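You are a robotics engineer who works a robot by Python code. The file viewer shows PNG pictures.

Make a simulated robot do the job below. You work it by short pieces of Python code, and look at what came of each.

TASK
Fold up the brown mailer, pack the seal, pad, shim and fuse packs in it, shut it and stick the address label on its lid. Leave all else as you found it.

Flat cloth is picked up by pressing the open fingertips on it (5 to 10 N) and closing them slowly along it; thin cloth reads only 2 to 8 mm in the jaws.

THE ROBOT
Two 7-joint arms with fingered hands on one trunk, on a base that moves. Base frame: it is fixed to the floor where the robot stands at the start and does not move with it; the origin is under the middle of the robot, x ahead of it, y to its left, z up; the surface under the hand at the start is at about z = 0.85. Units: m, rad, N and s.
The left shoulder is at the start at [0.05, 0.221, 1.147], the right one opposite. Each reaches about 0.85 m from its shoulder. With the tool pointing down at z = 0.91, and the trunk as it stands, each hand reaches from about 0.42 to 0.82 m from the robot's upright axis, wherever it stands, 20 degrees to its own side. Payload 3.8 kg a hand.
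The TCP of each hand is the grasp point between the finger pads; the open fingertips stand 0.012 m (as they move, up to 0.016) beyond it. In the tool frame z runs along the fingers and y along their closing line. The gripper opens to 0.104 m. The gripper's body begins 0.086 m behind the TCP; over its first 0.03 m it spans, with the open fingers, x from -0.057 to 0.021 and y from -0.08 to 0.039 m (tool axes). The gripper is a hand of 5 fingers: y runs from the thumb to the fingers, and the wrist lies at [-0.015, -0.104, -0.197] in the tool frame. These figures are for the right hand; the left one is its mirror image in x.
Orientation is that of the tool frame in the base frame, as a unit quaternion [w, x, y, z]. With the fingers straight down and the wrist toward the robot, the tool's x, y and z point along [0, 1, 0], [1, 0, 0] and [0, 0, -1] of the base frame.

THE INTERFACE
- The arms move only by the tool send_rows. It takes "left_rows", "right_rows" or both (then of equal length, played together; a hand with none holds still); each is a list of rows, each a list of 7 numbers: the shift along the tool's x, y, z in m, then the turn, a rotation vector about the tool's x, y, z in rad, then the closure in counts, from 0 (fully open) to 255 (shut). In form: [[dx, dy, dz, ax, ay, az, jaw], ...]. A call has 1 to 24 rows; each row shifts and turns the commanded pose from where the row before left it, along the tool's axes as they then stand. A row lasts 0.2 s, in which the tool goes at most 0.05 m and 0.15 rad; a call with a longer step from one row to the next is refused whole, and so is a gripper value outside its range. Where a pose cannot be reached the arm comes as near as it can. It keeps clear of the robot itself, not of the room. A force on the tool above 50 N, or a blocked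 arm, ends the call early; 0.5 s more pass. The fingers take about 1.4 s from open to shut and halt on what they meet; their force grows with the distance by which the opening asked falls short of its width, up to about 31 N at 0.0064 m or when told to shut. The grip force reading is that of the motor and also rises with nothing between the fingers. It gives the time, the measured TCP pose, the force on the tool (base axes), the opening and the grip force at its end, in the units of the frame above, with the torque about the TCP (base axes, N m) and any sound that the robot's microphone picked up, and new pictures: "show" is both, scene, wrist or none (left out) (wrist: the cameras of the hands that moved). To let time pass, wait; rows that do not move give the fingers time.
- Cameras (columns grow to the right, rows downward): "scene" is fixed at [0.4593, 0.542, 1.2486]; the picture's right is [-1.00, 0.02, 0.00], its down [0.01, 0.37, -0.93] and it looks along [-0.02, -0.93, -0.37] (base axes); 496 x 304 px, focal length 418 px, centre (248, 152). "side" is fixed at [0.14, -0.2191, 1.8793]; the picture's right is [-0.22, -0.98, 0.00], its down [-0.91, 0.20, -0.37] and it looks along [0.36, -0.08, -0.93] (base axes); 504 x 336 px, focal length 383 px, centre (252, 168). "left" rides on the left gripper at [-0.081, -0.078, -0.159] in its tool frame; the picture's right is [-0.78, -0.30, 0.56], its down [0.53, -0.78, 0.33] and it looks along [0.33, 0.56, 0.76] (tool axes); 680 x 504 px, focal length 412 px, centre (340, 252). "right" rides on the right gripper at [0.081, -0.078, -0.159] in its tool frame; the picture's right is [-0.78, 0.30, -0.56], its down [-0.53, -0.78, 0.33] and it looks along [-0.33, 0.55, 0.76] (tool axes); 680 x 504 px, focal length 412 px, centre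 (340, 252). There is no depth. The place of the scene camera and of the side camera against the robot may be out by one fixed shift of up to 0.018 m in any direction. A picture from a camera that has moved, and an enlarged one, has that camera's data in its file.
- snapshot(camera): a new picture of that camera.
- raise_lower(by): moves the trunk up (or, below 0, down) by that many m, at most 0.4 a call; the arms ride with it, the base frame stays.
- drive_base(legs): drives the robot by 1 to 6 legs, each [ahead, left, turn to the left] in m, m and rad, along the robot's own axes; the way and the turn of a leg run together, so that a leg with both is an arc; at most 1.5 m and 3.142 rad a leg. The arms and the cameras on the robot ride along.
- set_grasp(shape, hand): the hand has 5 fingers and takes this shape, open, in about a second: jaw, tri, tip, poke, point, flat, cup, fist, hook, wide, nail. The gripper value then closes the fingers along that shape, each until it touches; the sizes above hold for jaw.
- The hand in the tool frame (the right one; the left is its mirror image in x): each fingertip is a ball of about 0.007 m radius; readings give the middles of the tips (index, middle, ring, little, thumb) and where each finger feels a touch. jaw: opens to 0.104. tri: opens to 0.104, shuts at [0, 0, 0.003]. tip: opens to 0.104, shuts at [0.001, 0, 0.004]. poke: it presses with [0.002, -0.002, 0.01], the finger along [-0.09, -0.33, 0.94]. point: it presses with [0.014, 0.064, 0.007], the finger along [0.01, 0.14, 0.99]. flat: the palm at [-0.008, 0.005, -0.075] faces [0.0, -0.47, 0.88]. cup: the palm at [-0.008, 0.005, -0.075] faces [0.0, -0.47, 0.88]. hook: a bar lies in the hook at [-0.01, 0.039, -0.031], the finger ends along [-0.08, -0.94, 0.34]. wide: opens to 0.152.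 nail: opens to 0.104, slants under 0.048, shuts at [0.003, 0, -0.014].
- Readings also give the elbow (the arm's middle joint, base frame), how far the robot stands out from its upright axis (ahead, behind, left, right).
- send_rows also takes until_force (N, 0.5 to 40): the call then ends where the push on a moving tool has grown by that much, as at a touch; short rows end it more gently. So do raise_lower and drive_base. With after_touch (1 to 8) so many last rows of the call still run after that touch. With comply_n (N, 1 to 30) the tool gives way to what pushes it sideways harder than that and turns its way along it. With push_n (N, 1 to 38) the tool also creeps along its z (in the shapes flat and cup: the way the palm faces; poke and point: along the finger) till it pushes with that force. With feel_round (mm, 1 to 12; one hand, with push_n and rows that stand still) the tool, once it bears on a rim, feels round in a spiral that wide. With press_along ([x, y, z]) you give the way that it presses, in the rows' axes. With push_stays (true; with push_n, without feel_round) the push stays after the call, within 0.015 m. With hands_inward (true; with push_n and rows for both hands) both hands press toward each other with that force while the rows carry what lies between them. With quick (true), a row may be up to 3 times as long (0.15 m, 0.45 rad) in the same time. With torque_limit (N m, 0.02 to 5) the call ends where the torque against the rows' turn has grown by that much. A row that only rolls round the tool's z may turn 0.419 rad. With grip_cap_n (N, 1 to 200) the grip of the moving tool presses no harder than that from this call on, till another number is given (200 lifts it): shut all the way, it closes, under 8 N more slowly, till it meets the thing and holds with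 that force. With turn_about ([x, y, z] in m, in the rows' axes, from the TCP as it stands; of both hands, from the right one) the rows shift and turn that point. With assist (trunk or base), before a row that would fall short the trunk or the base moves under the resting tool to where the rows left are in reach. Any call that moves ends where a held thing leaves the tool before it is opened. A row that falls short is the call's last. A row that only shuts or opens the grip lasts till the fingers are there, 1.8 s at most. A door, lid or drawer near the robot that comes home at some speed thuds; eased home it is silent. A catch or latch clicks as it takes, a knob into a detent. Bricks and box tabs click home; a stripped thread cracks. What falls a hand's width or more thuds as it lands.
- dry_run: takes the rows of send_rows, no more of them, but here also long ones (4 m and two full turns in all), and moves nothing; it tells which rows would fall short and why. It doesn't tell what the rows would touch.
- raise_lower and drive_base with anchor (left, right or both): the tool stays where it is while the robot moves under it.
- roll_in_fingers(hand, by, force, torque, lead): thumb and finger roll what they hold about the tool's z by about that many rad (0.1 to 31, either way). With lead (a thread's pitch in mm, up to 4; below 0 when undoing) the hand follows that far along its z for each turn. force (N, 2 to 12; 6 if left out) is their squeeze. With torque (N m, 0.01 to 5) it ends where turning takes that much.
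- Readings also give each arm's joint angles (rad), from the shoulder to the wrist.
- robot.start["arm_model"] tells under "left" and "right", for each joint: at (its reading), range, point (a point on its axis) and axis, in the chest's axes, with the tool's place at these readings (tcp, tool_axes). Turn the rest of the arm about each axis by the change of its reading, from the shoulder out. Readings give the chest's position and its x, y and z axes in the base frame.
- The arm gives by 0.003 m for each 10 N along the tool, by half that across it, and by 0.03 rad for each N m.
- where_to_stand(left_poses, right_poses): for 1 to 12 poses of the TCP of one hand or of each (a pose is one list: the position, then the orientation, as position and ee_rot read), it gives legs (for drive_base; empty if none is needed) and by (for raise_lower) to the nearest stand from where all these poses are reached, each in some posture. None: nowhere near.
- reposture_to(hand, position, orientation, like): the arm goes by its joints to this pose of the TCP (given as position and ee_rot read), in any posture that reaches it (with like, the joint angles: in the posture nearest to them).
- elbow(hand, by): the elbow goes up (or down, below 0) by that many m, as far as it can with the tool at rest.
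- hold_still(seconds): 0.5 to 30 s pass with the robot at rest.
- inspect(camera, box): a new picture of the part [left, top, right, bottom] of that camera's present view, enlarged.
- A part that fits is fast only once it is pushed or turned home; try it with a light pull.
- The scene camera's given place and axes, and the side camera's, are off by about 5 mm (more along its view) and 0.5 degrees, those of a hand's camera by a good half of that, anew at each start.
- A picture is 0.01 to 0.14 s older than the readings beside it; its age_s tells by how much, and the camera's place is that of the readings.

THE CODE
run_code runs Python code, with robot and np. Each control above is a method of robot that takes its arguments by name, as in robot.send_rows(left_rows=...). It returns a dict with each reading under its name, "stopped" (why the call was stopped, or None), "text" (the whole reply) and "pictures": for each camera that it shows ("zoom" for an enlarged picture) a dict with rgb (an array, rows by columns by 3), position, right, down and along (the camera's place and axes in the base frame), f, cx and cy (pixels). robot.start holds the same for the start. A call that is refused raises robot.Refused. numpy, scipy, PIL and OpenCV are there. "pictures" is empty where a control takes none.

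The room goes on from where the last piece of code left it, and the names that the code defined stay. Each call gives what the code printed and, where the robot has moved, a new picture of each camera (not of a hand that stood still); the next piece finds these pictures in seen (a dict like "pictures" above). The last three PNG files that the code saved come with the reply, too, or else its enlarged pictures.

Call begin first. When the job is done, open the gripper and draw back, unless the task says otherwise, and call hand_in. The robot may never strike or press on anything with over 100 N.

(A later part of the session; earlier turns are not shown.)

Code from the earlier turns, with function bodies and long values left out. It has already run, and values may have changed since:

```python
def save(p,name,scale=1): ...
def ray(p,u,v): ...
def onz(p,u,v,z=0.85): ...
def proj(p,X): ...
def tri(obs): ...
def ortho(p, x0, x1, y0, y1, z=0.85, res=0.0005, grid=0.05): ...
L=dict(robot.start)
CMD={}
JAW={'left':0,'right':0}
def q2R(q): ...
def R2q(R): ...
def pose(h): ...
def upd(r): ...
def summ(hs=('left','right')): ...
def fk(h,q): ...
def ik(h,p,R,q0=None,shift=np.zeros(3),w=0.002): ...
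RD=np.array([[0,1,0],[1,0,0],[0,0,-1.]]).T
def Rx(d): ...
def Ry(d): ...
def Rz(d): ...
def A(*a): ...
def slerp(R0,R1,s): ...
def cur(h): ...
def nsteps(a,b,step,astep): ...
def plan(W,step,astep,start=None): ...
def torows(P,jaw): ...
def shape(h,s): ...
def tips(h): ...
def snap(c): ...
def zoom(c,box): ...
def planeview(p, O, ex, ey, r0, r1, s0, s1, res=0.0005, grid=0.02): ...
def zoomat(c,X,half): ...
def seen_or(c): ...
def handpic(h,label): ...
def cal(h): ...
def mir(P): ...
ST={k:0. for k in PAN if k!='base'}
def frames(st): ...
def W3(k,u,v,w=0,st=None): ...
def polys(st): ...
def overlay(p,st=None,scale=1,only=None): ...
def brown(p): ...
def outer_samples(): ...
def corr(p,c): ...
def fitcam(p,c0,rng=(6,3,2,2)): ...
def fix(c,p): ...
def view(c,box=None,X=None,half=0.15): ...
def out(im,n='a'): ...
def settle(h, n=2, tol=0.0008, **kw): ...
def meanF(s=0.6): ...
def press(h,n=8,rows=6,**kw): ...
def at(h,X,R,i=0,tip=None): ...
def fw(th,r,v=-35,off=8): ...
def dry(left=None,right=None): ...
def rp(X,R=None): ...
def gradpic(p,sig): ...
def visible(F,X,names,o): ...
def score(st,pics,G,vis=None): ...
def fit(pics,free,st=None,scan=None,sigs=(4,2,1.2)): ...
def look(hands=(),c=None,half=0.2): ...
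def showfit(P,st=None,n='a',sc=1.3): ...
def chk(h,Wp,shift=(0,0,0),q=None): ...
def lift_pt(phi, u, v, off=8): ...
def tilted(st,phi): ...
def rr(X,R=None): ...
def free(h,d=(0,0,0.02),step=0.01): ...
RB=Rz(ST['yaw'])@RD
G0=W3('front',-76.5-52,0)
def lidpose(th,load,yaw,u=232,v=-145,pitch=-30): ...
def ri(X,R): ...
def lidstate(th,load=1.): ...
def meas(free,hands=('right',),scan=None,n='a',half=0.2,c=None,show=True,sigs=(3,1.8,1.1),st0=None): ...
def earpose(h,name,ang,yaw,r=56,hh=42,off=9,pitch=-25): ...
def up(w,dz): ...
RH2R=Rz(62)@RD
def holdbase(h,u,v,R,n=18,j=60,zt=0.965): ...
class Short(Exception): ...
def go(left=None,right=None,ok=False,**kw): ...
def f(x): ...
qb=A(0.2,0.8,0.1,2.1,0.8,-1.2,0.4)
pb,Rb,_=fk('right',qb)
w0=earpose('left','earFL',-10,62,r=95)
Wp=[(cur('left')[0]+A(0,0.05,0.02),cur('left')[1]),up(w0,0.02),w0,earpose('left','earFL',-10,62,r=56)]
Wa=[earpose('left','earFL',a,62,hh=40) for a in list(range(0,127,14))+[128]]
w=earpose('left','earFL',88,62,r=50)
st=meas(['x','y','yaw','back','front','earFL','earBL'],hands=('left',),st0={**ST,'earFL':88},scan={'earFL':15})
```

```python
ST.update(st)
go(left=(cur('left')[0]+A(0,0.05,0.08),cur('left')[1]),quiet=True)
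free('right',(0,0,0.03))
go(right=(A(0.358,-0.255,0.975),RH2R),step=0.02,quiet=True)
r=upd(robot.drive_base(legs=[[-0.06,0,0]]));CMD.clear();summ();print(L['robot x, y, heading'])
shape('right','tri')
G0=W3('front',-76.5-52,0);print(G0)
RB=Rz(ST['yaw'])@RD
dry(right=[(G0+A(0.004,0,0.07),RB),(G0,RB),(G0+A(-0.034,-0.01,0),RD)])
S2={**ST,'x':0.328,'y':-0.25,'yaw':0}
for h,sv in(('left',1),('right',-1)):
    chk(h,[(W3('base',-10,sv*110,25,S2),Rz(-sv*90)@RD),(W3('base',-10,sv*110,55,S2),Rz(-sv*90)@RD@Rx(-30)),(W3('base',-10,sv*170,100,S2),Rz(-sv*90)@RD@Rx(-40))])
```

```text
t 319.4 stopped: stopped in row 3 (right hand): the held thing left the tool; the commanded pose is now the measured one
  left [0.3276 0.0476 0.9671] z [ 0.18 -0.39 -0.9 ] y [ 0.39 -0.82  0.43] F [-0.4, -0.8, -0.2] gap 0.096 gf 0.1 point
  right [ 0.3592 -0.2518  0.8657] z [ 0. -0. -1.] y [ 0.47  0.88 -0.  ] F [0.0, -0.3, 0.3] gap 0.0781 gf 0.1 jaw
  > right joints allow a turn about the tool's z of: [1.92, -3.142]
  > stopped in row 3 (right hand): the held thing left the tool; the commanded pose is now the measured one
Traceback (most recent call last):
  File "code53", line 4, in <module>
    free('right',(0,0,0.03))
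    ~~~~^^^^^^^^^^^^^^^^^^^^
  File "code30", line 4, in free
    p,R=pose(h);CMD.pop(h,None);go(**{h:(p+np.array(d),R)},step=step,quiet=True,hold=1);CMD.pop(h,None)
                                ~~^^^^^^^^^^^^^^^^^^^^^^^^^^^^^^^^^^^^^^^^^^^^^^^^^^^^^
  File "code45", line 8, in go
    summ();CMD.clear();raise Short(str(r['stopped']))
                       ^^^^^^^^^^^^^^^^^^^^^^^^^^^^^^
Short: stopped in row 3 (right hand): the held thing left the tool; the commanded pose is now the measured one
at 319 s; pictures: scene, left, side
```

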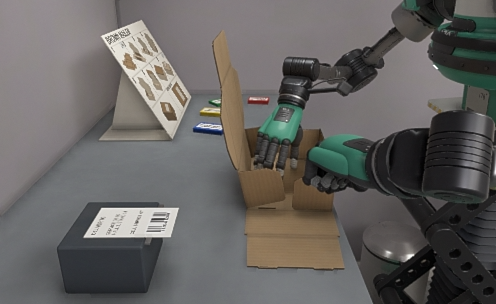

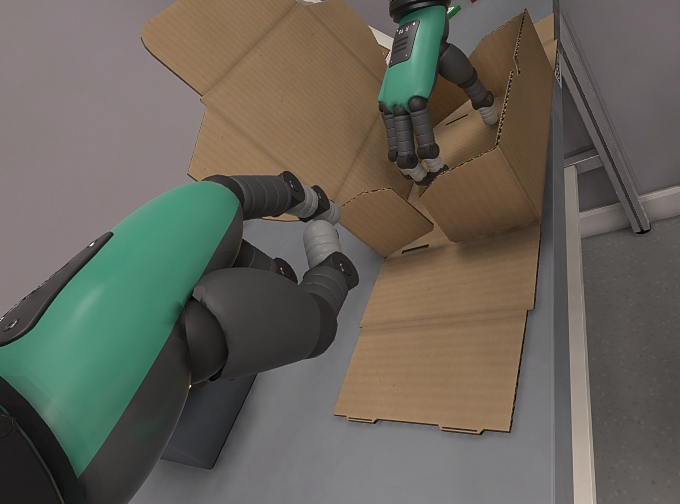

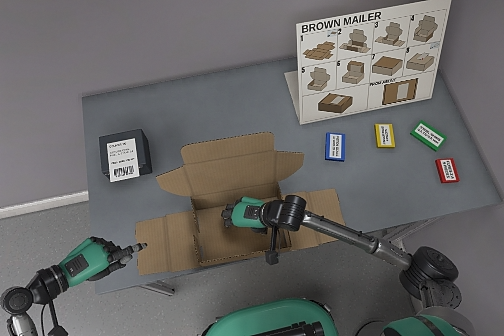

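```python
def free(h,d=(0,0,0.02),step=0.01):
    p,R=pose(h);tgt=(p+np.array(d),R)
    for i in range(3):
        CMD.pop(h,None);r=go(**{h:tgt},step=step,quiet=True,hold=1,ok=True);CMD.pop(h,None)
        if np.linalg.norm(pose(h)[0]-tgt[0])<0.005 and not r['stopped']: break
        if r['stopped'] and 'held thing' not in r['stopped']: summ();raise Short(r['stopped'])
free('right',(0,0,0.03))
go(right=(A(0.358,-0.255,0.975),RH2R),step=0.02,quiet=True)
r=upd(robot.drive_base(legs=[[-0.06,0,0]]));CMD.clear();summ();print(L['robot x, y, heading'])
shape('right','tri')
G0=W3('front',-76.5-52,0);print(G0)
RB=Rz(ST['yaw'])@RD
dry(right=[(G0+A(0.004,0,0.07),RB),(G0,RB),(G0+A(-0.034,-0.01,0),RD)])
S2={**ST,'x':0.328,'y':-0.25,'yaw':0}
for h,sv in(('left',1),('right',-1)):
    chk(h,[(W3('base',-10,sv*110,25,S2),Rz(-sv*90)@RD),(W3('base',-10,sv*110,55,S2),Rz(-sv*90)@RD@Rx(-30)),(W3('base',-10,sv*170,100,S2),Rz(-sv*90)@RD@Rx(-40))])
```

```text
t 323.5 stopped: None
  left [0.2701 0.0476 0.9665] z [ 0.18 -0.39 -0.9 ] y [ 0.39 -0.82  0.43] F [0.0, 1.2, -0.3] gap 0.096 gf 0.0 point
  right [ 0.3012 -0.2557  0.9733] z [-0. -0. -1.] y [ 0.47  0.88 -0.  ] F [0.3, 0.4, 0.8] gap 0.0781 gf 0.0 jaw
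[-0.1103, -0.2633, 0.007]
right tri [[0.0084, 0.0579, 0.0033], [-0.0091, 0.0596, 0.0035], [-0.0247, -0.0067, -0.0527], [-0.0368, -0.0091, -0.0555], [0.0001, -0.0588, 0.0016]] 0.0981 None
[ 0.2827 -0.2345  0.904 ]
every row is in reach
   left [ 0.43  0.46 -0.34  1.78  1.16 -1.63 -1.02] e 0.000 0.000 elb [0.04 0.08 0.98] wr [ 0.33 -0.04  1.07]
   left [ 0.3   0.36 -0.04  1.66  1.54 -1.63 -1.28] e 0.000 0.000 elb [0.01 0.06 0.96] wr [0.33 0.05 1.03]
   left [ 0.32  0.4   0.13  1.57  1.76 -1.75 -1.31] e 0.000 0.000 elb [0.02 0.08 0.97] wr [0.33 0.13 1.04]
   right [ 0.62  0.68 -0.69  1.79  1.36 -1.36 -0.89] e 0.000 0.000 elb [ 0.07 -0.65  1.03] wr [ 0.33 -0.46  1.07]
   right [ 0.37  0.62 -0.35  1.68  1.79 -1.31 -1.27] e 0.000 0.000 elb [ 0.02 -0.65  0.99] wr [ 0.33 -0.55  1.03]
   right [ 0.32  0.67 -0.16  1.62  2.01 -1.45 -1.36] e 0.000 0.000 elb [ 0.01 -0.66  1.  ] wr [ 0.33 -0.63  1.04]
at 324 s; pictures: scene, right, left, side
```

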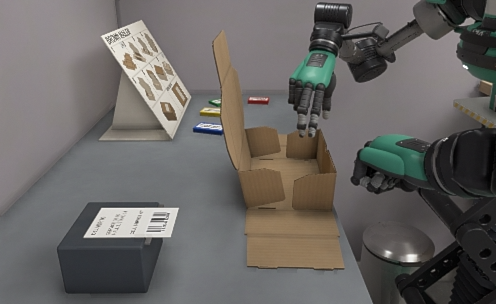

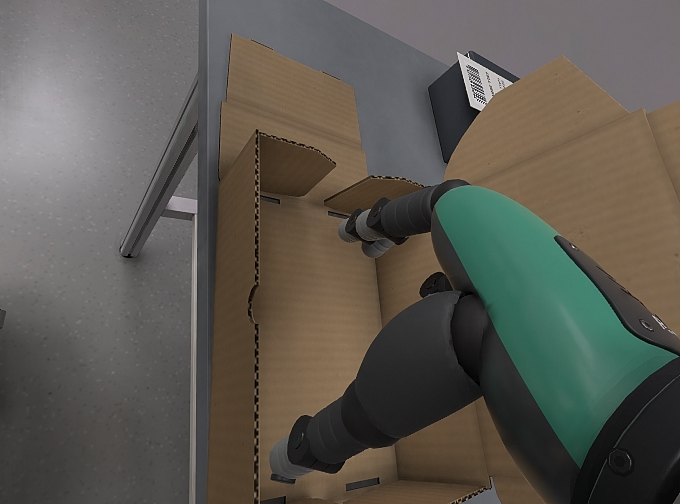

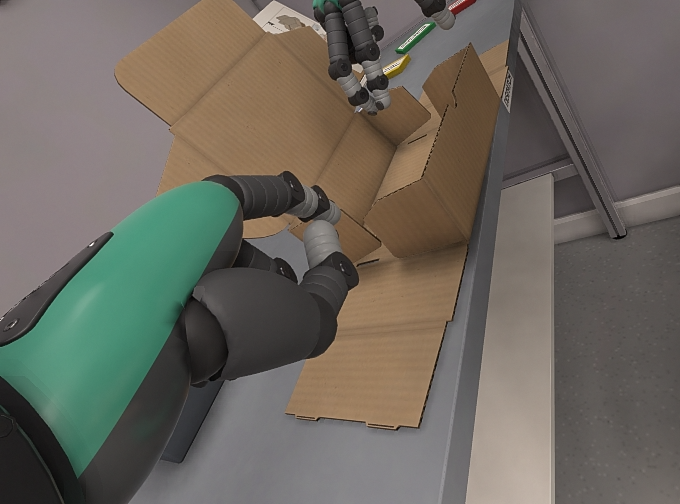

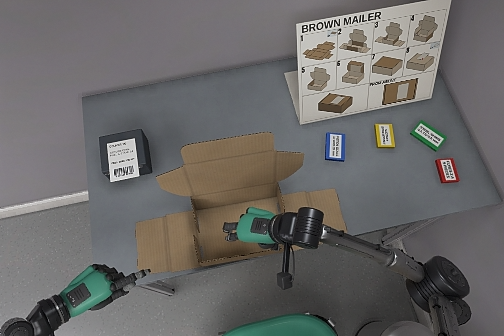

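```python
def pinchmove(h,newx,newy,newyaw,v=0,release=True):
    G0=W3('front',-76.5-52,v);RB=Rz(ST['yaw'])@RD;T0=G0+RB@A(0,0.004,0)
    go(**{h:(T0+A(0,0,0.07),RB)},**{'j'+h[0]:140},hold=1,quiet=True)
    go(**{h:(T0,RB)},step=0.015,hold=1,quiet=True);settle(h)
    go(**{h:cur(h)},**{'j'+h[0]:255},hold=2,grip_cap_n=8)
    S2={**ST,'x':newx,'y':newy,'yaw':newyaw};R2=Rz(newyaw)@RD
    go(**{h:(W3('front',-76.5-52,v,0,S2)+R2@A(0,0.004,-0.0005),R2)},step=0.005,astep=0.03,hold=2)
    ST.update(S2)
    if release:
        go(**{h:cur(h)},**{'j'+h[0]:150},hold=1,quiet=True)
        go(**{h:(cur(h)[0]+A(0,0,0.075),R2)},step=0.015,quiet=True)
pinchmove('right',0.326,-0.255,0)
go(right=(A(0.31,-0.29,0.99),RH2R),quiet=True)
st=meas(['x','y','yaw','back','front'],hands=('right',),scan={'x':0.01,'y':0.01,'yaw':4})
```

```text
t 332.9 stopped: None
  right [ 0.2848 -0.2365  0.9031] z [-0.01  0.   -1.  ] y [ 1.   -0.05 -0.01] F [1.0, -0.6, 0.6] gap 0.0001 gf 8.4 tri
  > left_mean force: [0.13, 0.11, -0.07]
  > right_mean force: [-0.04, -0.01, -0.03]
  > right_touch: [[0.0085, -0.0002, 0.0042], [-0.0083, 0.0, 0.0028], -, -, [0.0002, -0.003, 0.0037]]
  > right joints allow a turn about the tool's z of: [0.524, -4.363]
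   err right [-1.9 -1.8 -0.9] mm 0.5 deg  q [0.661, 0.288, -1.1, 2.063, 0.073, -1.81, 1.176]
t 335.4 stopped: None
  right [ 0.2524 -0.2553  0.9039] z [-0.  0. -1.] y [ 1. -0. -0.] F [0.0, -0.6, 0.3] gap 0.0008 gf 7.7 tri
  > left_mean force: [-0.07, -0.37, 0.24]
  > right_mean force: [-0.5, 0.15, -0.3]
  > right_touch: [[0.0081, 0.0004, 0.0044], [-0.0092, 0.0012, 0.0027], -, -, [0.0004, -0.0028, 0.0033]]
  > right joints allow a turn about the tool's z of: [0.175, -4.538]
   err right [-0.2 -0.3 -0.6] mm 0.3 deg  q [0.602, 0.382, -1.115, 2.217, 0.063, -1.824, 1.171]
fit 534.9 {'x': 0.3288, 'y': -0.2514, 'yaw': 3.9, 'back': 78.3, 'front': 90.3}
at 341 s; pictures: scene, right, side, a.png
```

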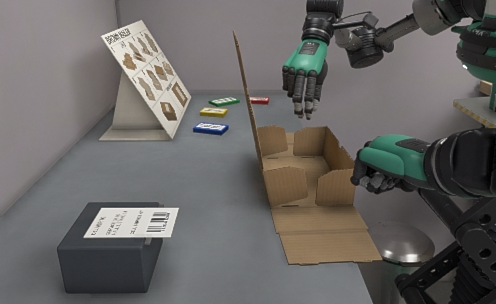

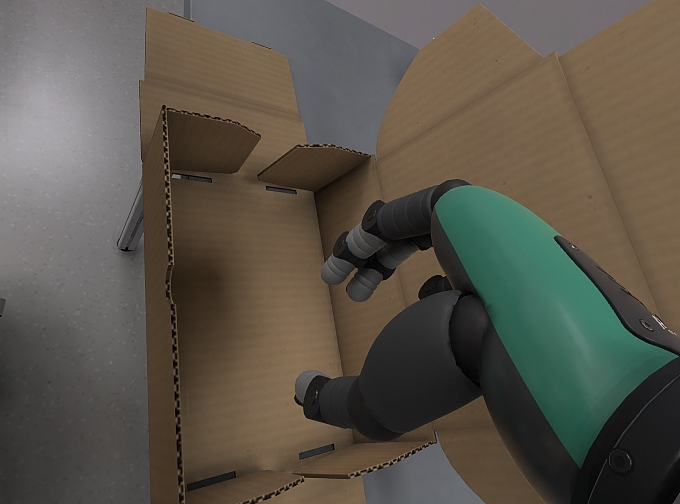

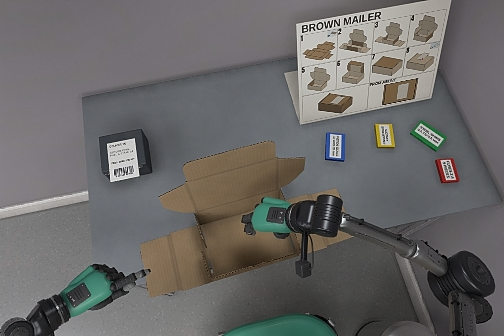

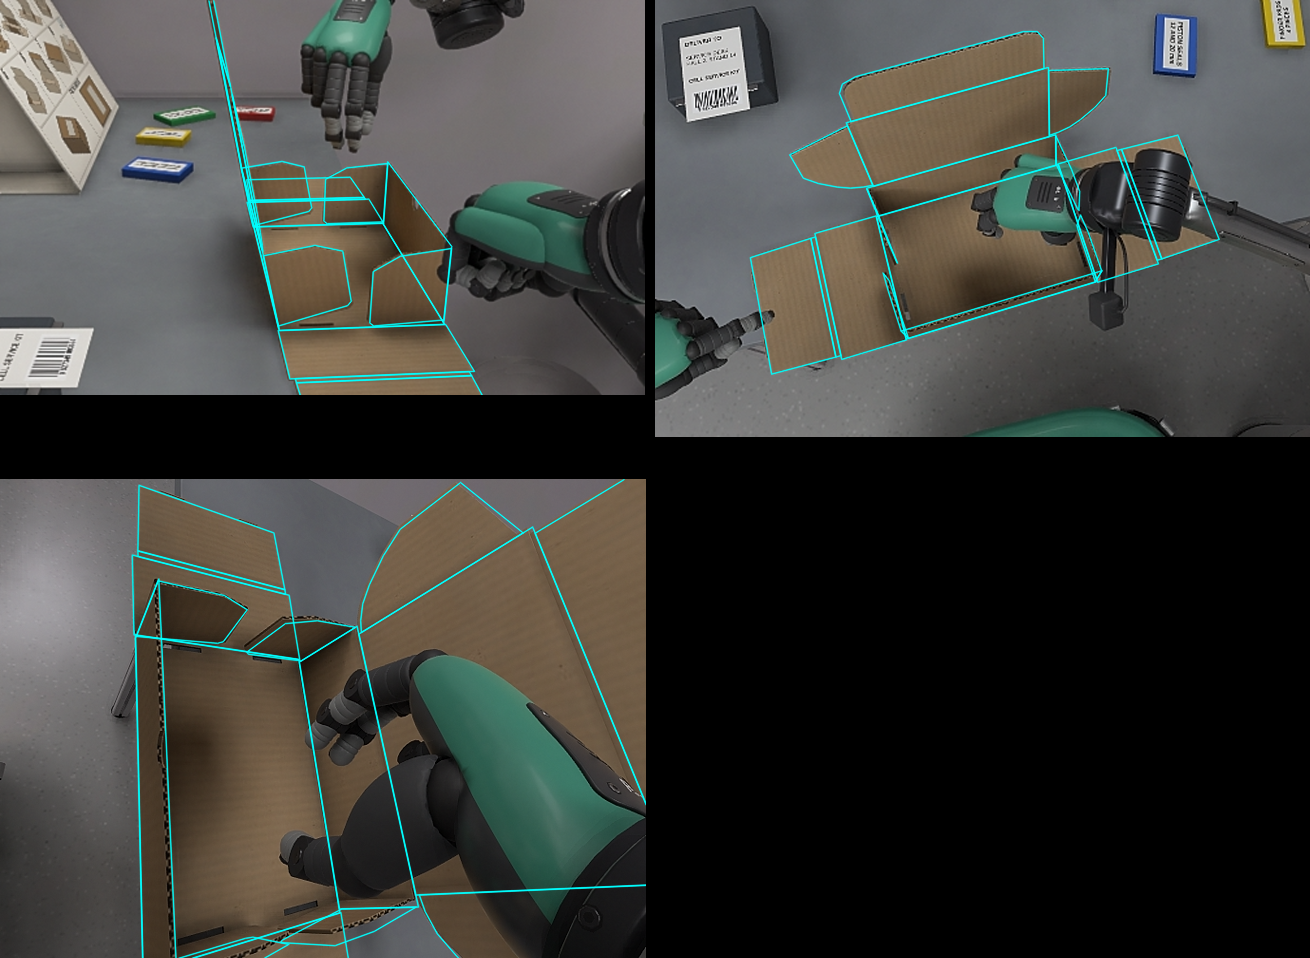

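```python
ST.update(st)
shape('right','jaw')
holdbase('right',3,-48,Rz(68)@RD,n=20,j=110)
go(left=(A(0.20,0.03,0.95),Rz(-50)@RD@Rx(-28)),quiet=True)
shape('left','flat');meanF(1);print(L['left_fingertips'])
TM={'left':A(0.011,0.1057,-0.0187),'right':A(-0.011,0.1057,-0.0187)}
def wst(h,th,rho):
    s='L' if h=='left' else 'R';return {**ST,'out'+s:th,'rim'+s:rho/2,'in'+s:rho/2}
def wallpt(h,th,rho,u,v,off):
    s='L' if h=='left' else 'R';sv=1 if h=='left' else -1
    return W3(('in' if v>200 else 'out')+s,u,sv*v,-off,wst(h,th,rho))
def wallpose(h,th,rho,u,v,yaw,pitch=-30,off=10):
    sv=1 if h=='left' else -1
    return at(h,wallpt(h,th,rho,u,v,off),Rz(ST['yaw']-sv*yaw)@RD@Rx(pitch),tip=TM[h])
w0=wallpose('left',0,0,-95,208,40,off=22);w1=wallpose('left',0,0,-52,208,40,off=20)
print(wallpt('left',0,0,-52,208,20))
Wa=[wallpose('left',*a) for a in ((0,0,-52,208,40),(10,0,-50,208,42),(20,2,-38,208,48),(32,4,-25,210,58),(45,6,-15,215,68))]
dry(left=[up(w0,0.06),w0,w1]+Wa)
go(left=[up(w0,0.06),w0],step=0.02,hold=1,quiet=True);print(settle('left'),tips('left'))
go(left=[w1]+Wa,step=0.007,hold=2)
st=meas(['x','y','yaw','outL','rimL','inL'],hands=('right',),st0=wst('left',45,6),scan={'outL':15})
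```

```text
right jaw [[0.0049, 0.0572, 0.0036], [-0.0113, 0.059, 0.0044], [-0.0287, 0.0514, 0.0022], [-0.0436, 0.0484, -0.015], [0.0003, -0.0583, 0.0021]] 0.0954 None
t 348.2 stopped: None
  right [ 0.3372 -0.2983  0.8652] z [ 0.  0. -1.] y [0.37 0.93 0.  ] F [0.0, -2.6, 20.4] gap 0.0608 gf 5.5 jaw
  > left_mean force: [-0.16, 0.11, 0.14]
  > right_mean force: [-0.42, -1.09, 16.05]
  > right_still pressing with: 20
  > right_touch: [[0.0101, 0.0386, 0.0117], [-0.0092, 0.0357, 0.0121], -, -, [0.0041, -0.043, 0.0123]]
  > right joints allow a turn about the tool's z of: [2.269, -2.793]
[[ 0.3446 -0.2631  0.8616]
 [ 0.3615 -0.2677  0.8618]
 [ 0.3759 -0.2739  0.8656]
 [ 0.3903 -0.2775  0.8778]
 [ 0.3229 -0.3336  0.8619]]
left flat [[-0.0116, 0.0932, -0.0213], [0.0116, 0.1042, -0.016], [0.0324, 0.0905, -0.0167], [0.0524, 0.0654, -0.0258], [-0.0412, 0.056, -0.0474]] 0.096 None
[[-0.0116, 0.0955, -0.024], [0.0102, 0.1061, -0.0197], [0.031, 0.0983, -0.024], [0.0549, 0.0758, -0.0366], [-0.0396, 0.0568, -0.0466]]
[ 0.2627 -0.0474  0.832 ]
every row is in reach
[-0.0008  0.0002 -0.002 ] [[ 0.1976 -0.062   0.8319]
 [ 0.2197 -0.0512  0.8334]
 [ 0.2249 -0.0292  0.8331]
 [ 0.2184  0.0054  0.8325]
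 [ 0.1449 -0.0578  0.8321]]
t 361.8 stopped: None
  left [0.2546 0.0066 0.8468] z [ 0.21 -0.45 -0.87] y [ 0.38 -0.78  0.5 ] F [-0.3, 1.3, -0.6] gap 0.096 gf 0.1 flat
  > left_mean force: [0.13, 0.9, -0.54]
  > left_touch: [[-0.017, 0.1082, -0.0319], -, -, -, -]
  > right_mean force: [-0.74, -0.6, 19.92]
  > right_still pressing with: 20
  > right_touch: [[0.0101, 0.0378, 0.0122], -, -, -, [0.0038, -0.0403, 0.0116]]
  > left joints allow a turn about the tool's z of: [2.269, -2.793]
   err left [-0.2 -3.1  1.2] mm 0.3 deg  q [-0.321, 0.688, 0.262, 1.805, 1.885, -1.187, -1.449]
fit 436.8 {'x': 0.3293, 'y': -0.2526, 'yaw': 3.7, 'outL': 49.1, 'rimL': 2.7, 'inL': 2.7}
at 362 s; pictures: scene, right, left, side, a.png
```

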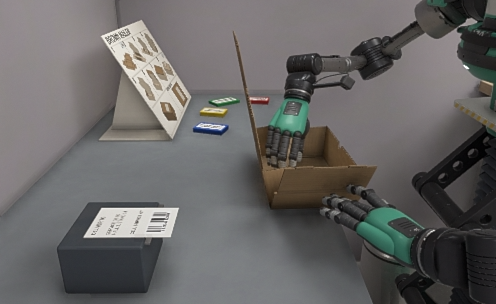

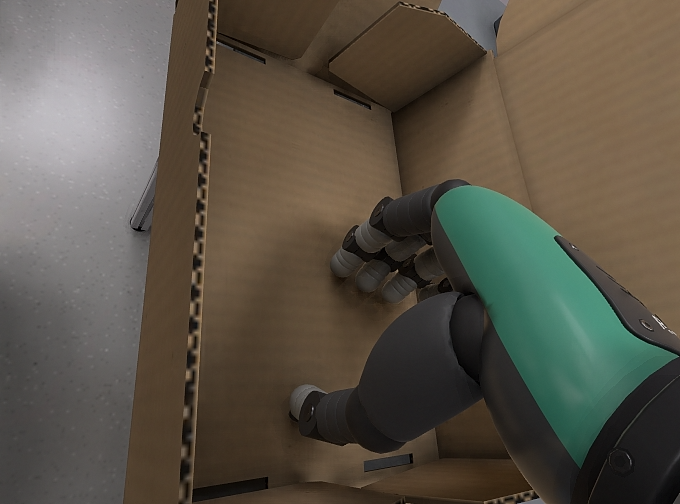

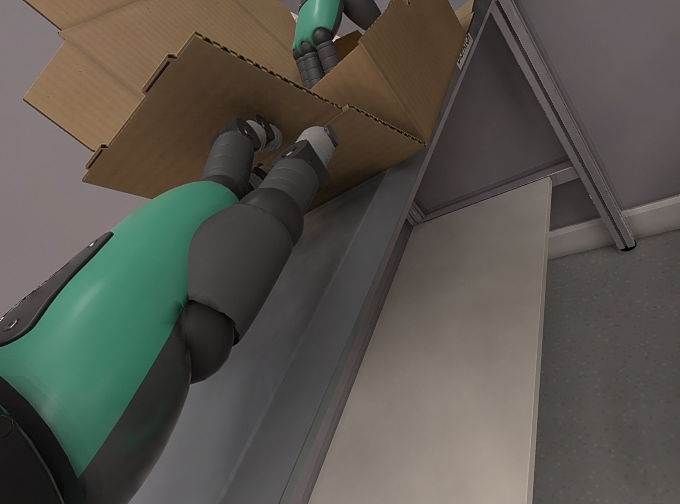

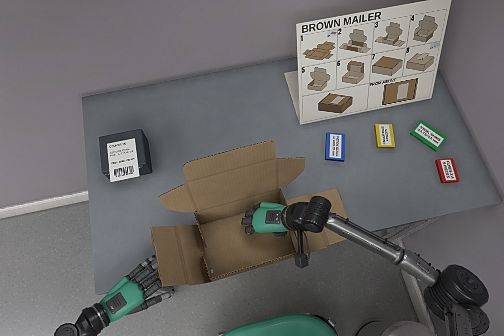

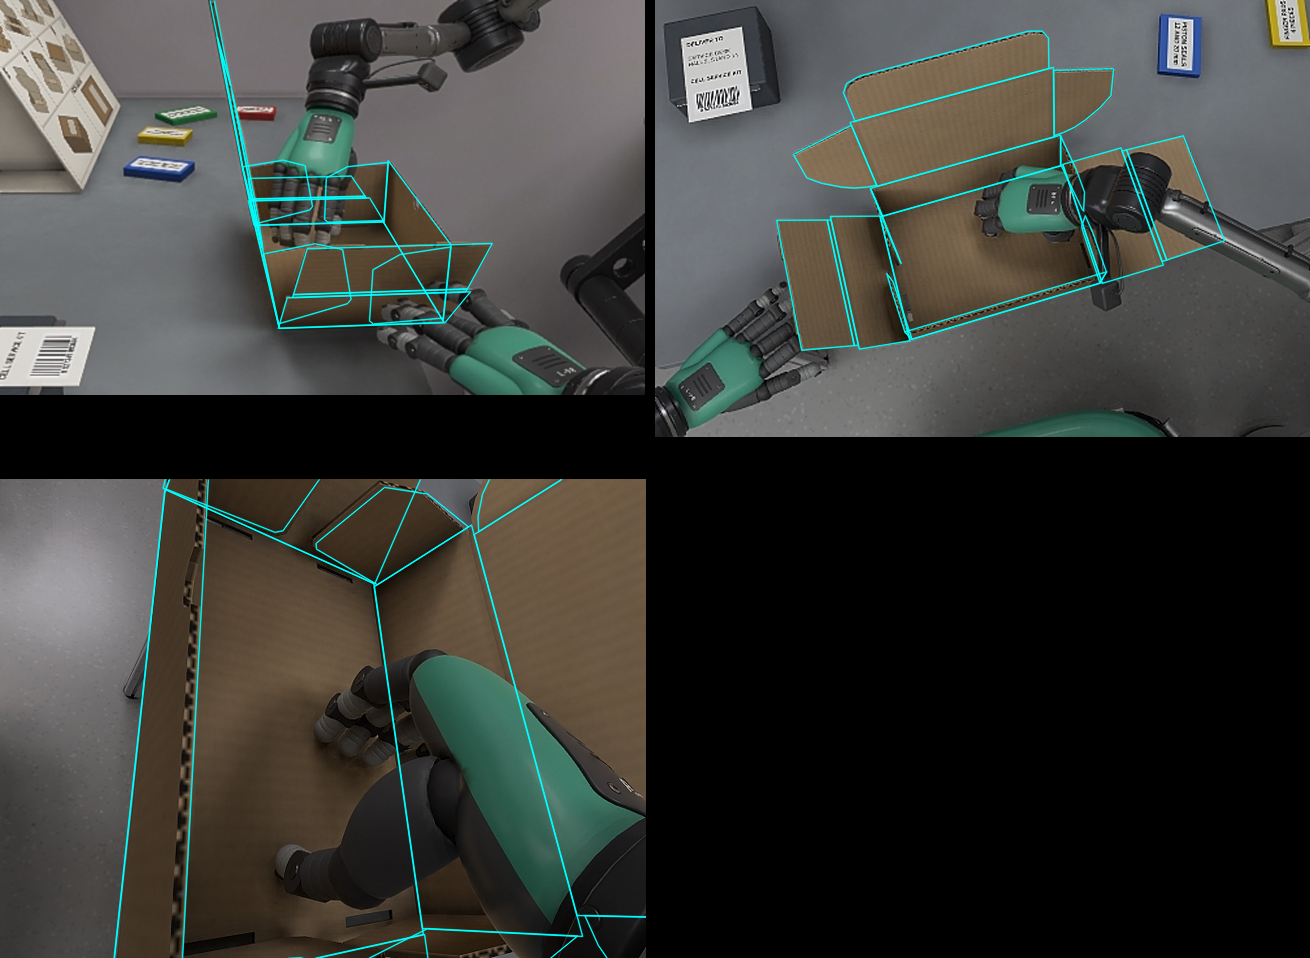

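```python
Wa=[wallpose('left',*a) for a in ((56,10,-8,228,76),(68,15,-3,242,82),(80,20,0,254,86),(90,25,0,258,88),(90,40,0,258,88),(90,55,0,258,88))]
dry(left=Wa)
go(left=Wa,step=0.007,hold=3)
st=meas(['x','y','yaw','outL','rimL','inL','back'],hands=('left',),st0=wst('left',90,55),scan={'outL':10,'inL':15})
```

```text
every row is in reach
t 368.6 stopped: None
  left [ 0.3042 -0.0973  0.9066] z [ 0.05 -0.51 -0.86] y [ 0.09 -0.85  0.51] F [0.8, 1.2, 1.8] gap 0.096 gf 0.1 flat
  > left_mean force: [0.36, 2.12, 1.2]
  > left_touch: [-, [0.0099, 0.1071, -0.014], -, -, -]
  > right_mean force: [-0.17, -0.15, 19.59]
  > right_still pressing with: 20
  > right_touch: [[0.0098, 0.0371, 0.0115], -, -, -, [0.0037, -0.0409, 0.0109]]
  > left joints allow a turn about the tool's z of: [2.094, -3.665]
   err left [ 0.1 -3.2  0.6] mm 0.8 deg  q [0.192, 0.7, -0.14, 1.728, 1.848, -1.349, -1.311]
fit 476.5 {'x': 0.3286, 'y': -0.2513, 'yaw': 3.3, 'outL': 92.9, 'rimL': 27.6, 'inL': 18.1, 'back': 78.5}
at 369 s; pictures: scene, left, side, a.png
```

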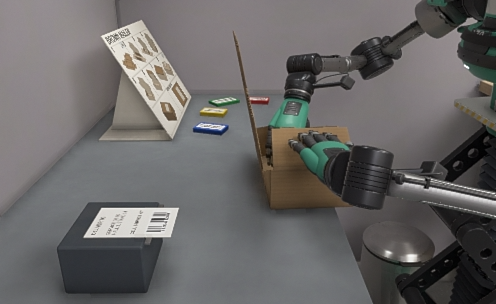

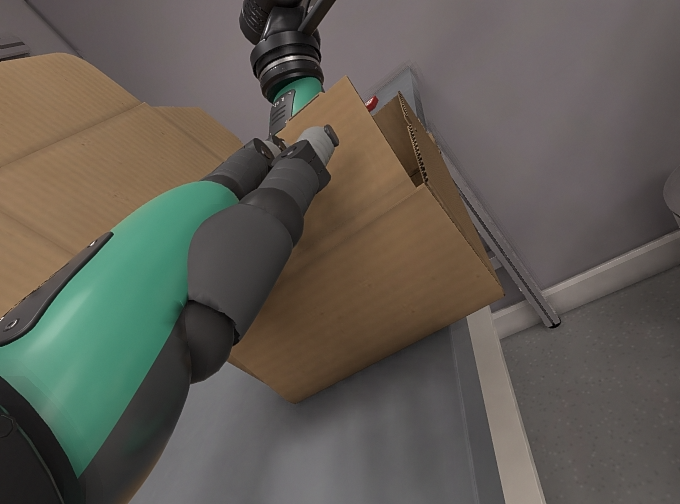

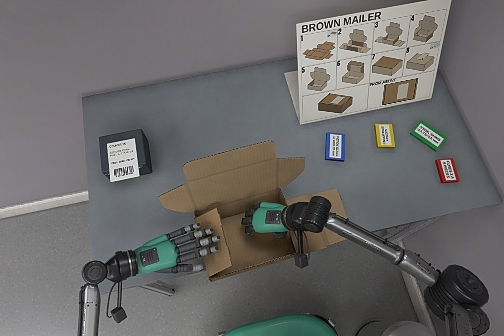

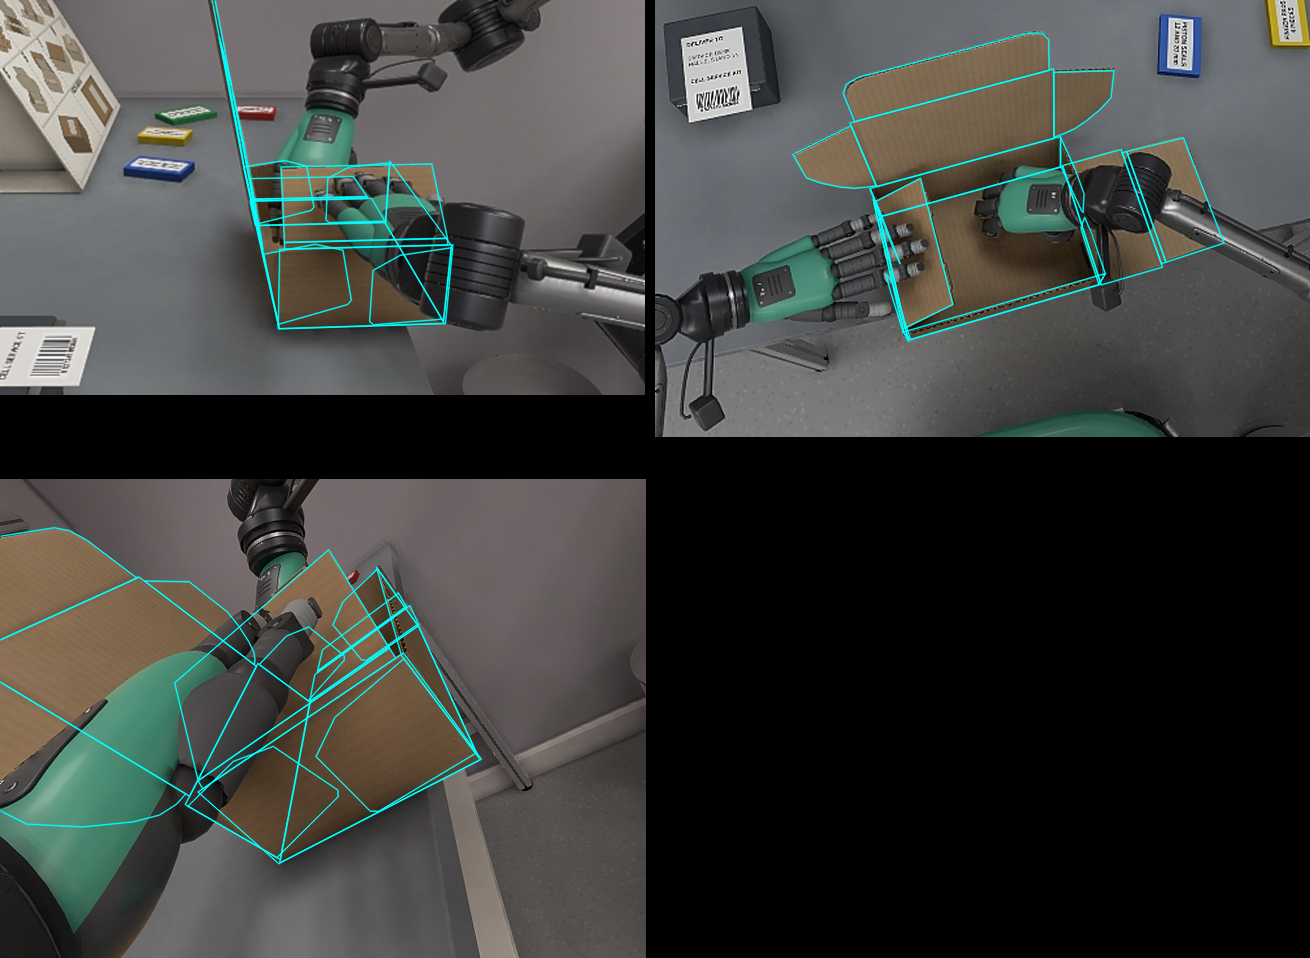

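```python
ST.update(x=st['x'],y=st['y'],yaw=st['yaw'])
Wa=[wallpose('left',91,rho,0,260,88,pitch=pt,off=9) for rho,pt in ((68,-24),(80,-16),(92,-8),(104,-2),(116,4))]
dry(left=Wa)
go(left=Wa,step=0.006,hold=3)
st=meas(['x','y','yaw','outL','rimL','inL','back'],hands=('left','right'),st0=wst('left',90,112),scan={'outL':10,'inL':15})
```

```text
every row is in reach
t 371.1 stopped: None
  left [ 0.3044 -0.0921  0.9068] z [-0.01  0.06 -1.  ] y [ 0.09 -0.99 -0.06] F [0.1, 0.1, 2.7] gap 0.096 gf 0.0 flat
  > left_mean force: [0.57, -0.07, 2.73]
  > left_touch: [-, [0.0112, 0.105, -0.0153], -, -, -]
  > right_mean force: [-0.07, -0.15, 20.08]
  > right_still pressing with: 20
  > right_touch: [[0.0104, 0.0371, 0.0117], -, -, -, [0.0046, -0.0414, 0.0114]]
  > left joints allow a turn about the tool's z of: [2.618, -2.793]
   err left [ 0.1 -3.5  2.9] mm 0.6 deg  q [0.49, 0.799, -0.459, 1.906, 1.377, -1.477, -0.855]
fit 428.3 {'x': 0.3284, 'y': -0.2511, 'yaw': 3.1, 'outL': 91.6, 'rimL': 55.6, 'inL': 52.2, 'back': 77.9}
at 371 s; pictures: scene, left, side, a.png
```

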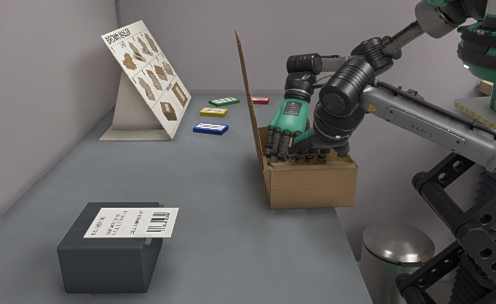

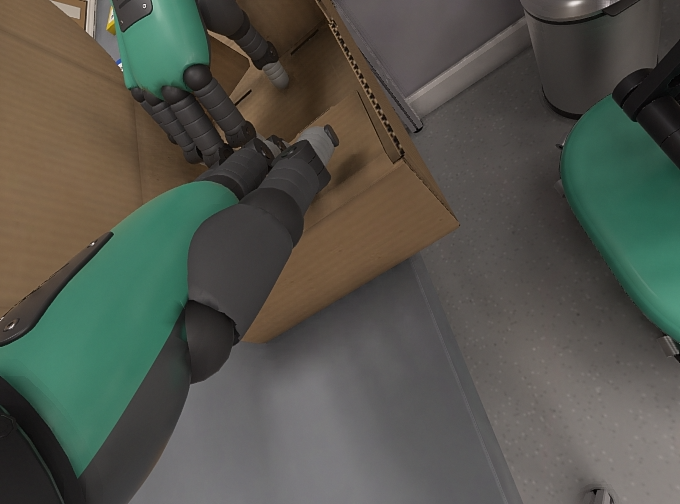

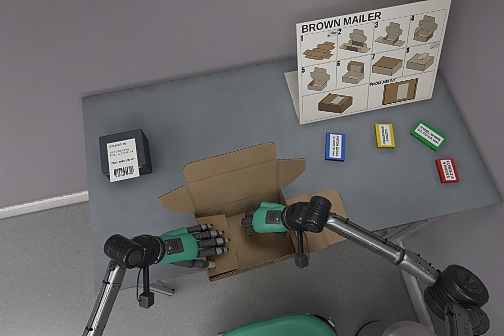

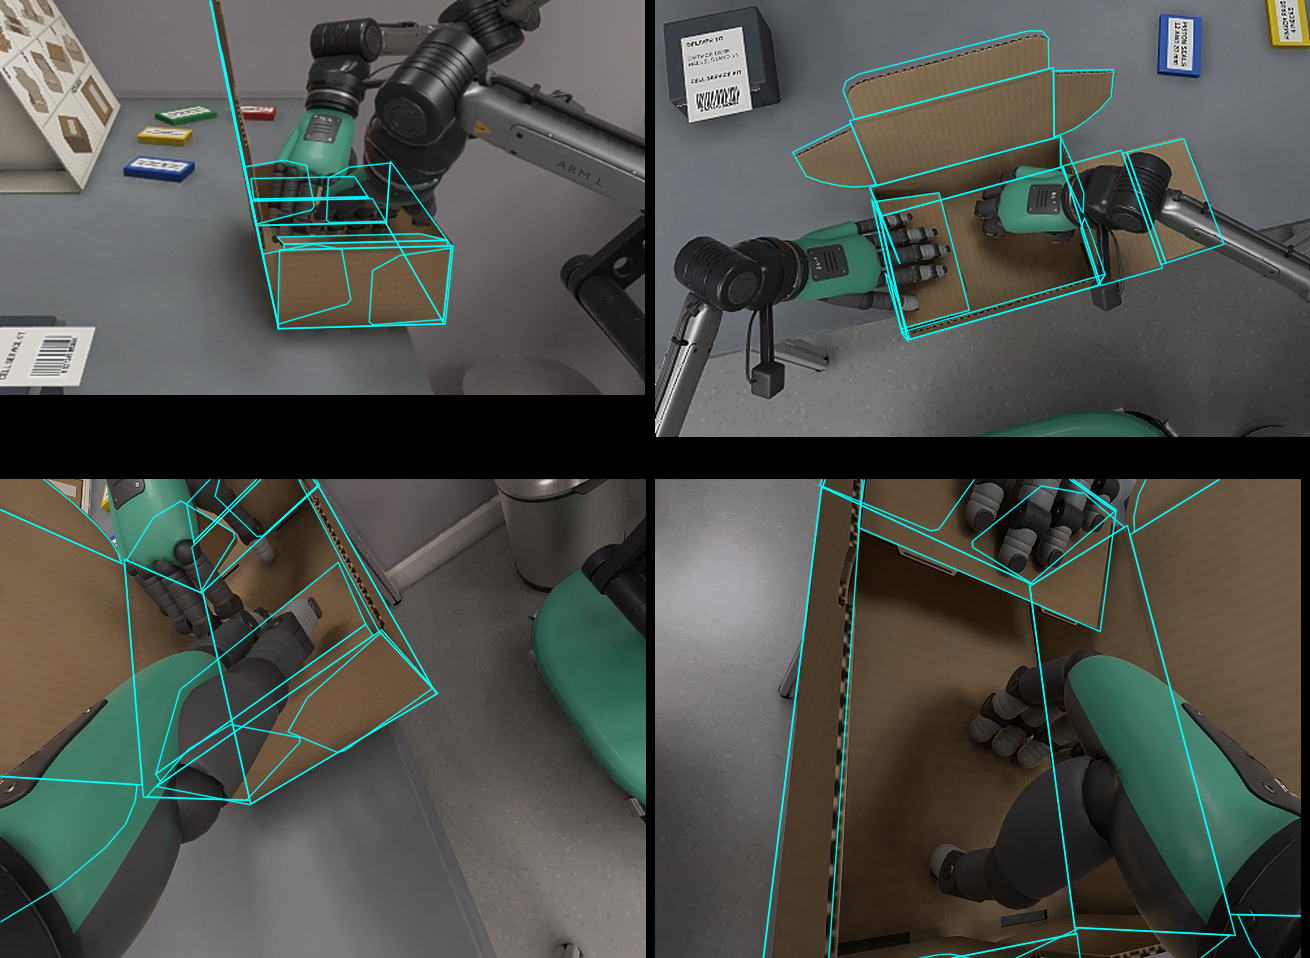

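```python
meanF(2)
Wb=[wallpose('left',th,rho,0,260,88,pitch=pt,off=o) for th,rho,pt,o in ((91,100,-4,9),(85,85,-12,9),(75,70,-20,9),(65,55,-26,10),(55,40,-28,12),(45,25,-28,20))]
go(left=Wb,step=0.01,hold=2)
st=meas(['x','y','yaw','outL','rimL','inL','back'],hands=('left',),st0=wst('left',58,50),scan={'outL':15,'inL':25})
```

```text
t 377.6 stopped: None
  left [0.2994 0.0426 0.8931] z [ 0.04 -0.47 -0.88] y [ 0.08 -0.88  0.47] F [1.0, -0.6, 0.3] gap 0.096 gf 0.1 flat
  > left_mean force: [-0.17, 0.28, -0.24]
  > right_mean force: [-0.43, -0.49, 19.4]
  > right_still pressing with: 20
  > right_touch: [[0.0097, 0.0386, 0.0118], -, -, -, [0.0033, -0.0408, 0.0114]]
  > left joints allow a turn about the tool's z of: [1.745, -4.014]
   err left [ 2.2 -4.5  0.3] mm 0.4 deg  q [0.195, 0.85, -0.014, 1.435, 1.981, -1.587, -1.555]
fit 514.7 {'x': 0.3286, 'y': -0.2521, 'yaw': 3.6, 'outL': 68.9, 'rimL': 24.7, 'inL': 47.2, 'back': 78.9}
at 378 s; pictures: scene, left, side, a.png
```

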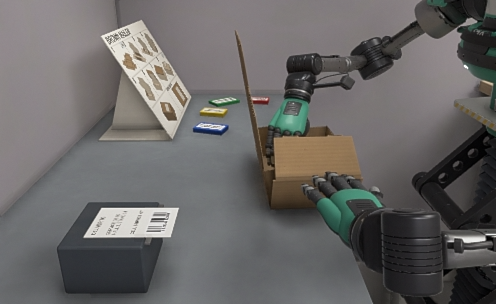

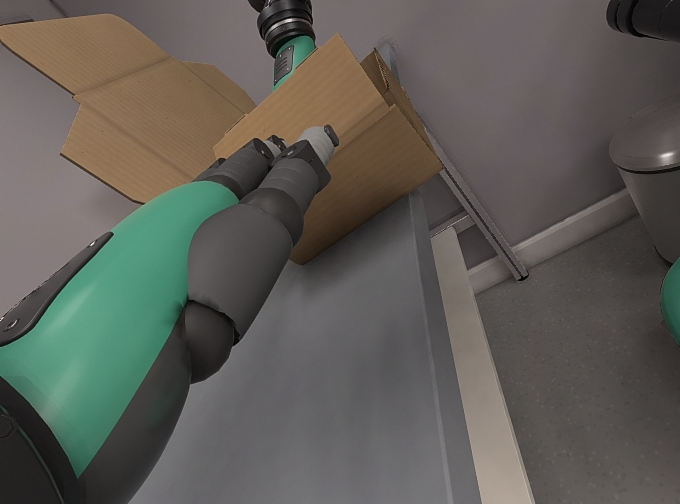

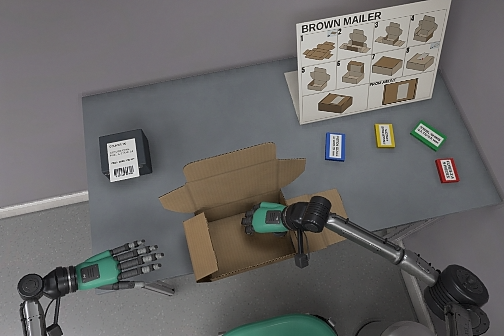

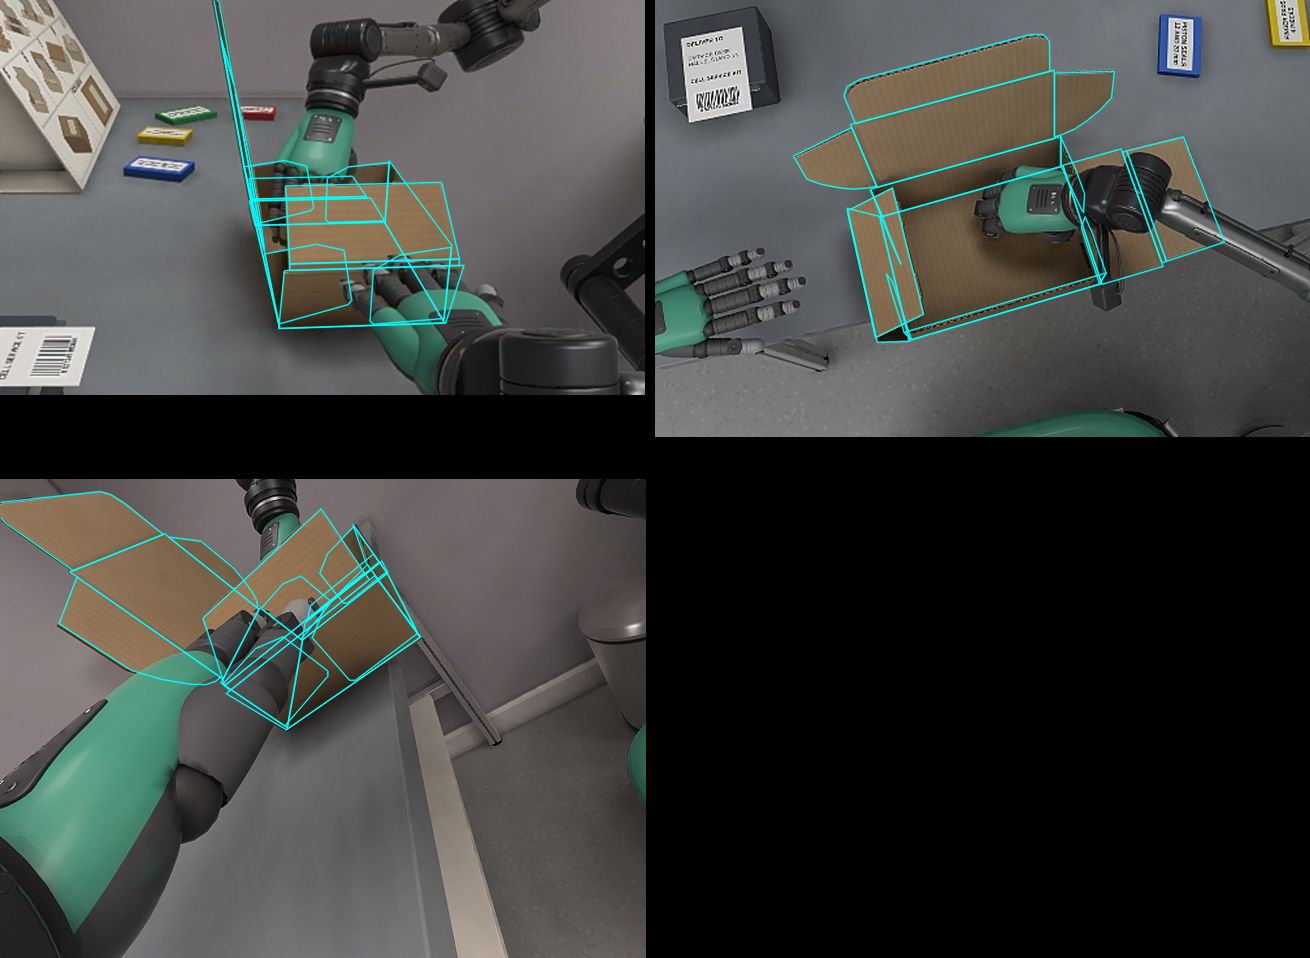

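```python
ST.update(st)
go(left=(A(0.31,0.0,1.0),Rz(-84)@RD@Rx(-20)),quiet=True)
shape('left','jaw')
def D2j(D): return int(np.clip(round((0.119-D)/0.000405),0,255))
def pinchpose(h,th,rho,pitch,D=None,u=-8,r=58,off=9,ts=-10):
    sv=1 if h=='left' else -1
    R=Rz(ST['yaw']-sv*90)@RD@Rx(-pitch)
    F=wallpt(h,th,rho,u,203+r,off)
    if D is None:
        s=119-sv*1000*((F-W3('base',0,0))@Rz(ST['yaw'])[:,1])
        D=(s-ts)/1000/np.cos(np.radians(pitch))
    return (F-R@A(0,D/2-0.001,0.0035),R),D2j(D)
def gorows(h,seq,hold=2,**kw):
    P=[cur(h)]+[s[0] for s in seq]+[seq[-1][0]]*hold;J=[s[1] for s in seq]+[seq[-1][1]]*hold
    rows=[torows(P[i:i+2],J[i])[0] for i in range(len(J))]
    r=upd(robot.send_rows(**{h+'_rows':rows},**kw));JAW[h]=J[-1]
    if r['stopped']: CMD.pop(h,None)
    else: CMD[h]=P[-1]
    summ([h]);print('   err',((pose(h)[0]-P[-1][0])*1000).round(1));return r
def sh(h,X):
    sv=1 if h=='left' else -1;q=(np.atleast_2d(X)-W3('base',0,0))@Rz(ST['yaw'])*1000
    return np.c_[q[:,0],119-sv*q[:,1],q[:,2]].round(1)
wA,jA=pinchpose('left',69,72,20,D=0.091,off=20)
go(left=[up(wA,0.02),wA],jl=jA,step=0.02,hold=2,quiet=True);print(settle('left'));print(sh('left',tips('left')))
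seq=[pinchpose('left',th,rho,pt,D=0.091) for th,rho,pt in ((70,72,20),(75,74,20),(80,76,19),(85,79,18),(89,82,17),(91,88,15),(91,95,13),(91,102,11))]
seq+=[pinchpose('left',91,108,9,D=0.085),pinchpose('left',91,114,7,D=0.078)]
seq+=[pinchpose('left',90,rho,pt) for rho,pt in ((120,5),(128,2),(136,0),(143,-3),(150,-5))]
print([s[1] for s in seq])
gorows('left',seq,hold=3,grip_cap_n=20);print(sh('left',tips('left')))
st=meas(['x','y','yaw','outL','rimL','inL','back'],hands=('left','right'),st0=wst('left',90,148),scan={'outL':10,'inL':15})
```

```text
left jaw [[-0.0061, 0.0628, 0.0007], [0.0103, 0.0628, 0.0031], [0.0286, 0.0633, -0.0009], [0.0456, 0.0614, -0.0221], [-0.0071, -0.0523, 0.0048]] 0.0976 None
[-0.001   0.0009 -0.0002]
[[-12.9   7.9 130.8]
 [  3.9   7.8 130.9]
 [ 20.6   8.1 136. ]
 [ 36.1   3.6 148.2]
 [ -7.3 -78.  100.8]]
[69, 69, 69, 69, 69, 69, 69, 69, 84, 101, 121, 129, 140, 151, 163]
t 386.8 stopped: None
  left [ 0.3165 -0.1574  0.9028] z [ 0.02  0.05 -1.  ] y [ 0.07 -1.   -0.05] F [-1.1, -3.4, 23.2] gap 0.0482 gf 5.4 jaw
  > left_mean force: [-1.67, -0.12, 28.22]
  > left_touch: [[-0.0081, 0.0309, 0.0097], [0.0088, 0.0316, 0.0102], [0.0313, 0.0276, 0.0079], -, [-0.0008, -0.0263, 0.0029]]
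  > right_mean force: [0.84, 0.33, 20.61]
  > right_still pressing with: 20
  > right_touch: [[0.0091, 0.0386, 0.0122], -, -, -, [0.0025, -0.0398, 0.011]]
  > left joints allow a turn about the tool's z of: [2.618, -2.618]
   err [ 2.2 -6.1 11.3]
[[-12.1  54.6  45.5]
 [  4.9  55.9  47.4]
 [ 20.7  52.   49.3]
 [ 36.5  53.3  62.6]
 [ -7.6  -7.4  49.4]]
fit 435.7 {'x': 0.3283, 'y': -0.2509, 'yaw': 3.5, 'outL': 90.6, 'rimL': 72.7, 'inL': 57.0, 'back': 79.8}
at 387 s; pictures: scene, left, side, a.png
```

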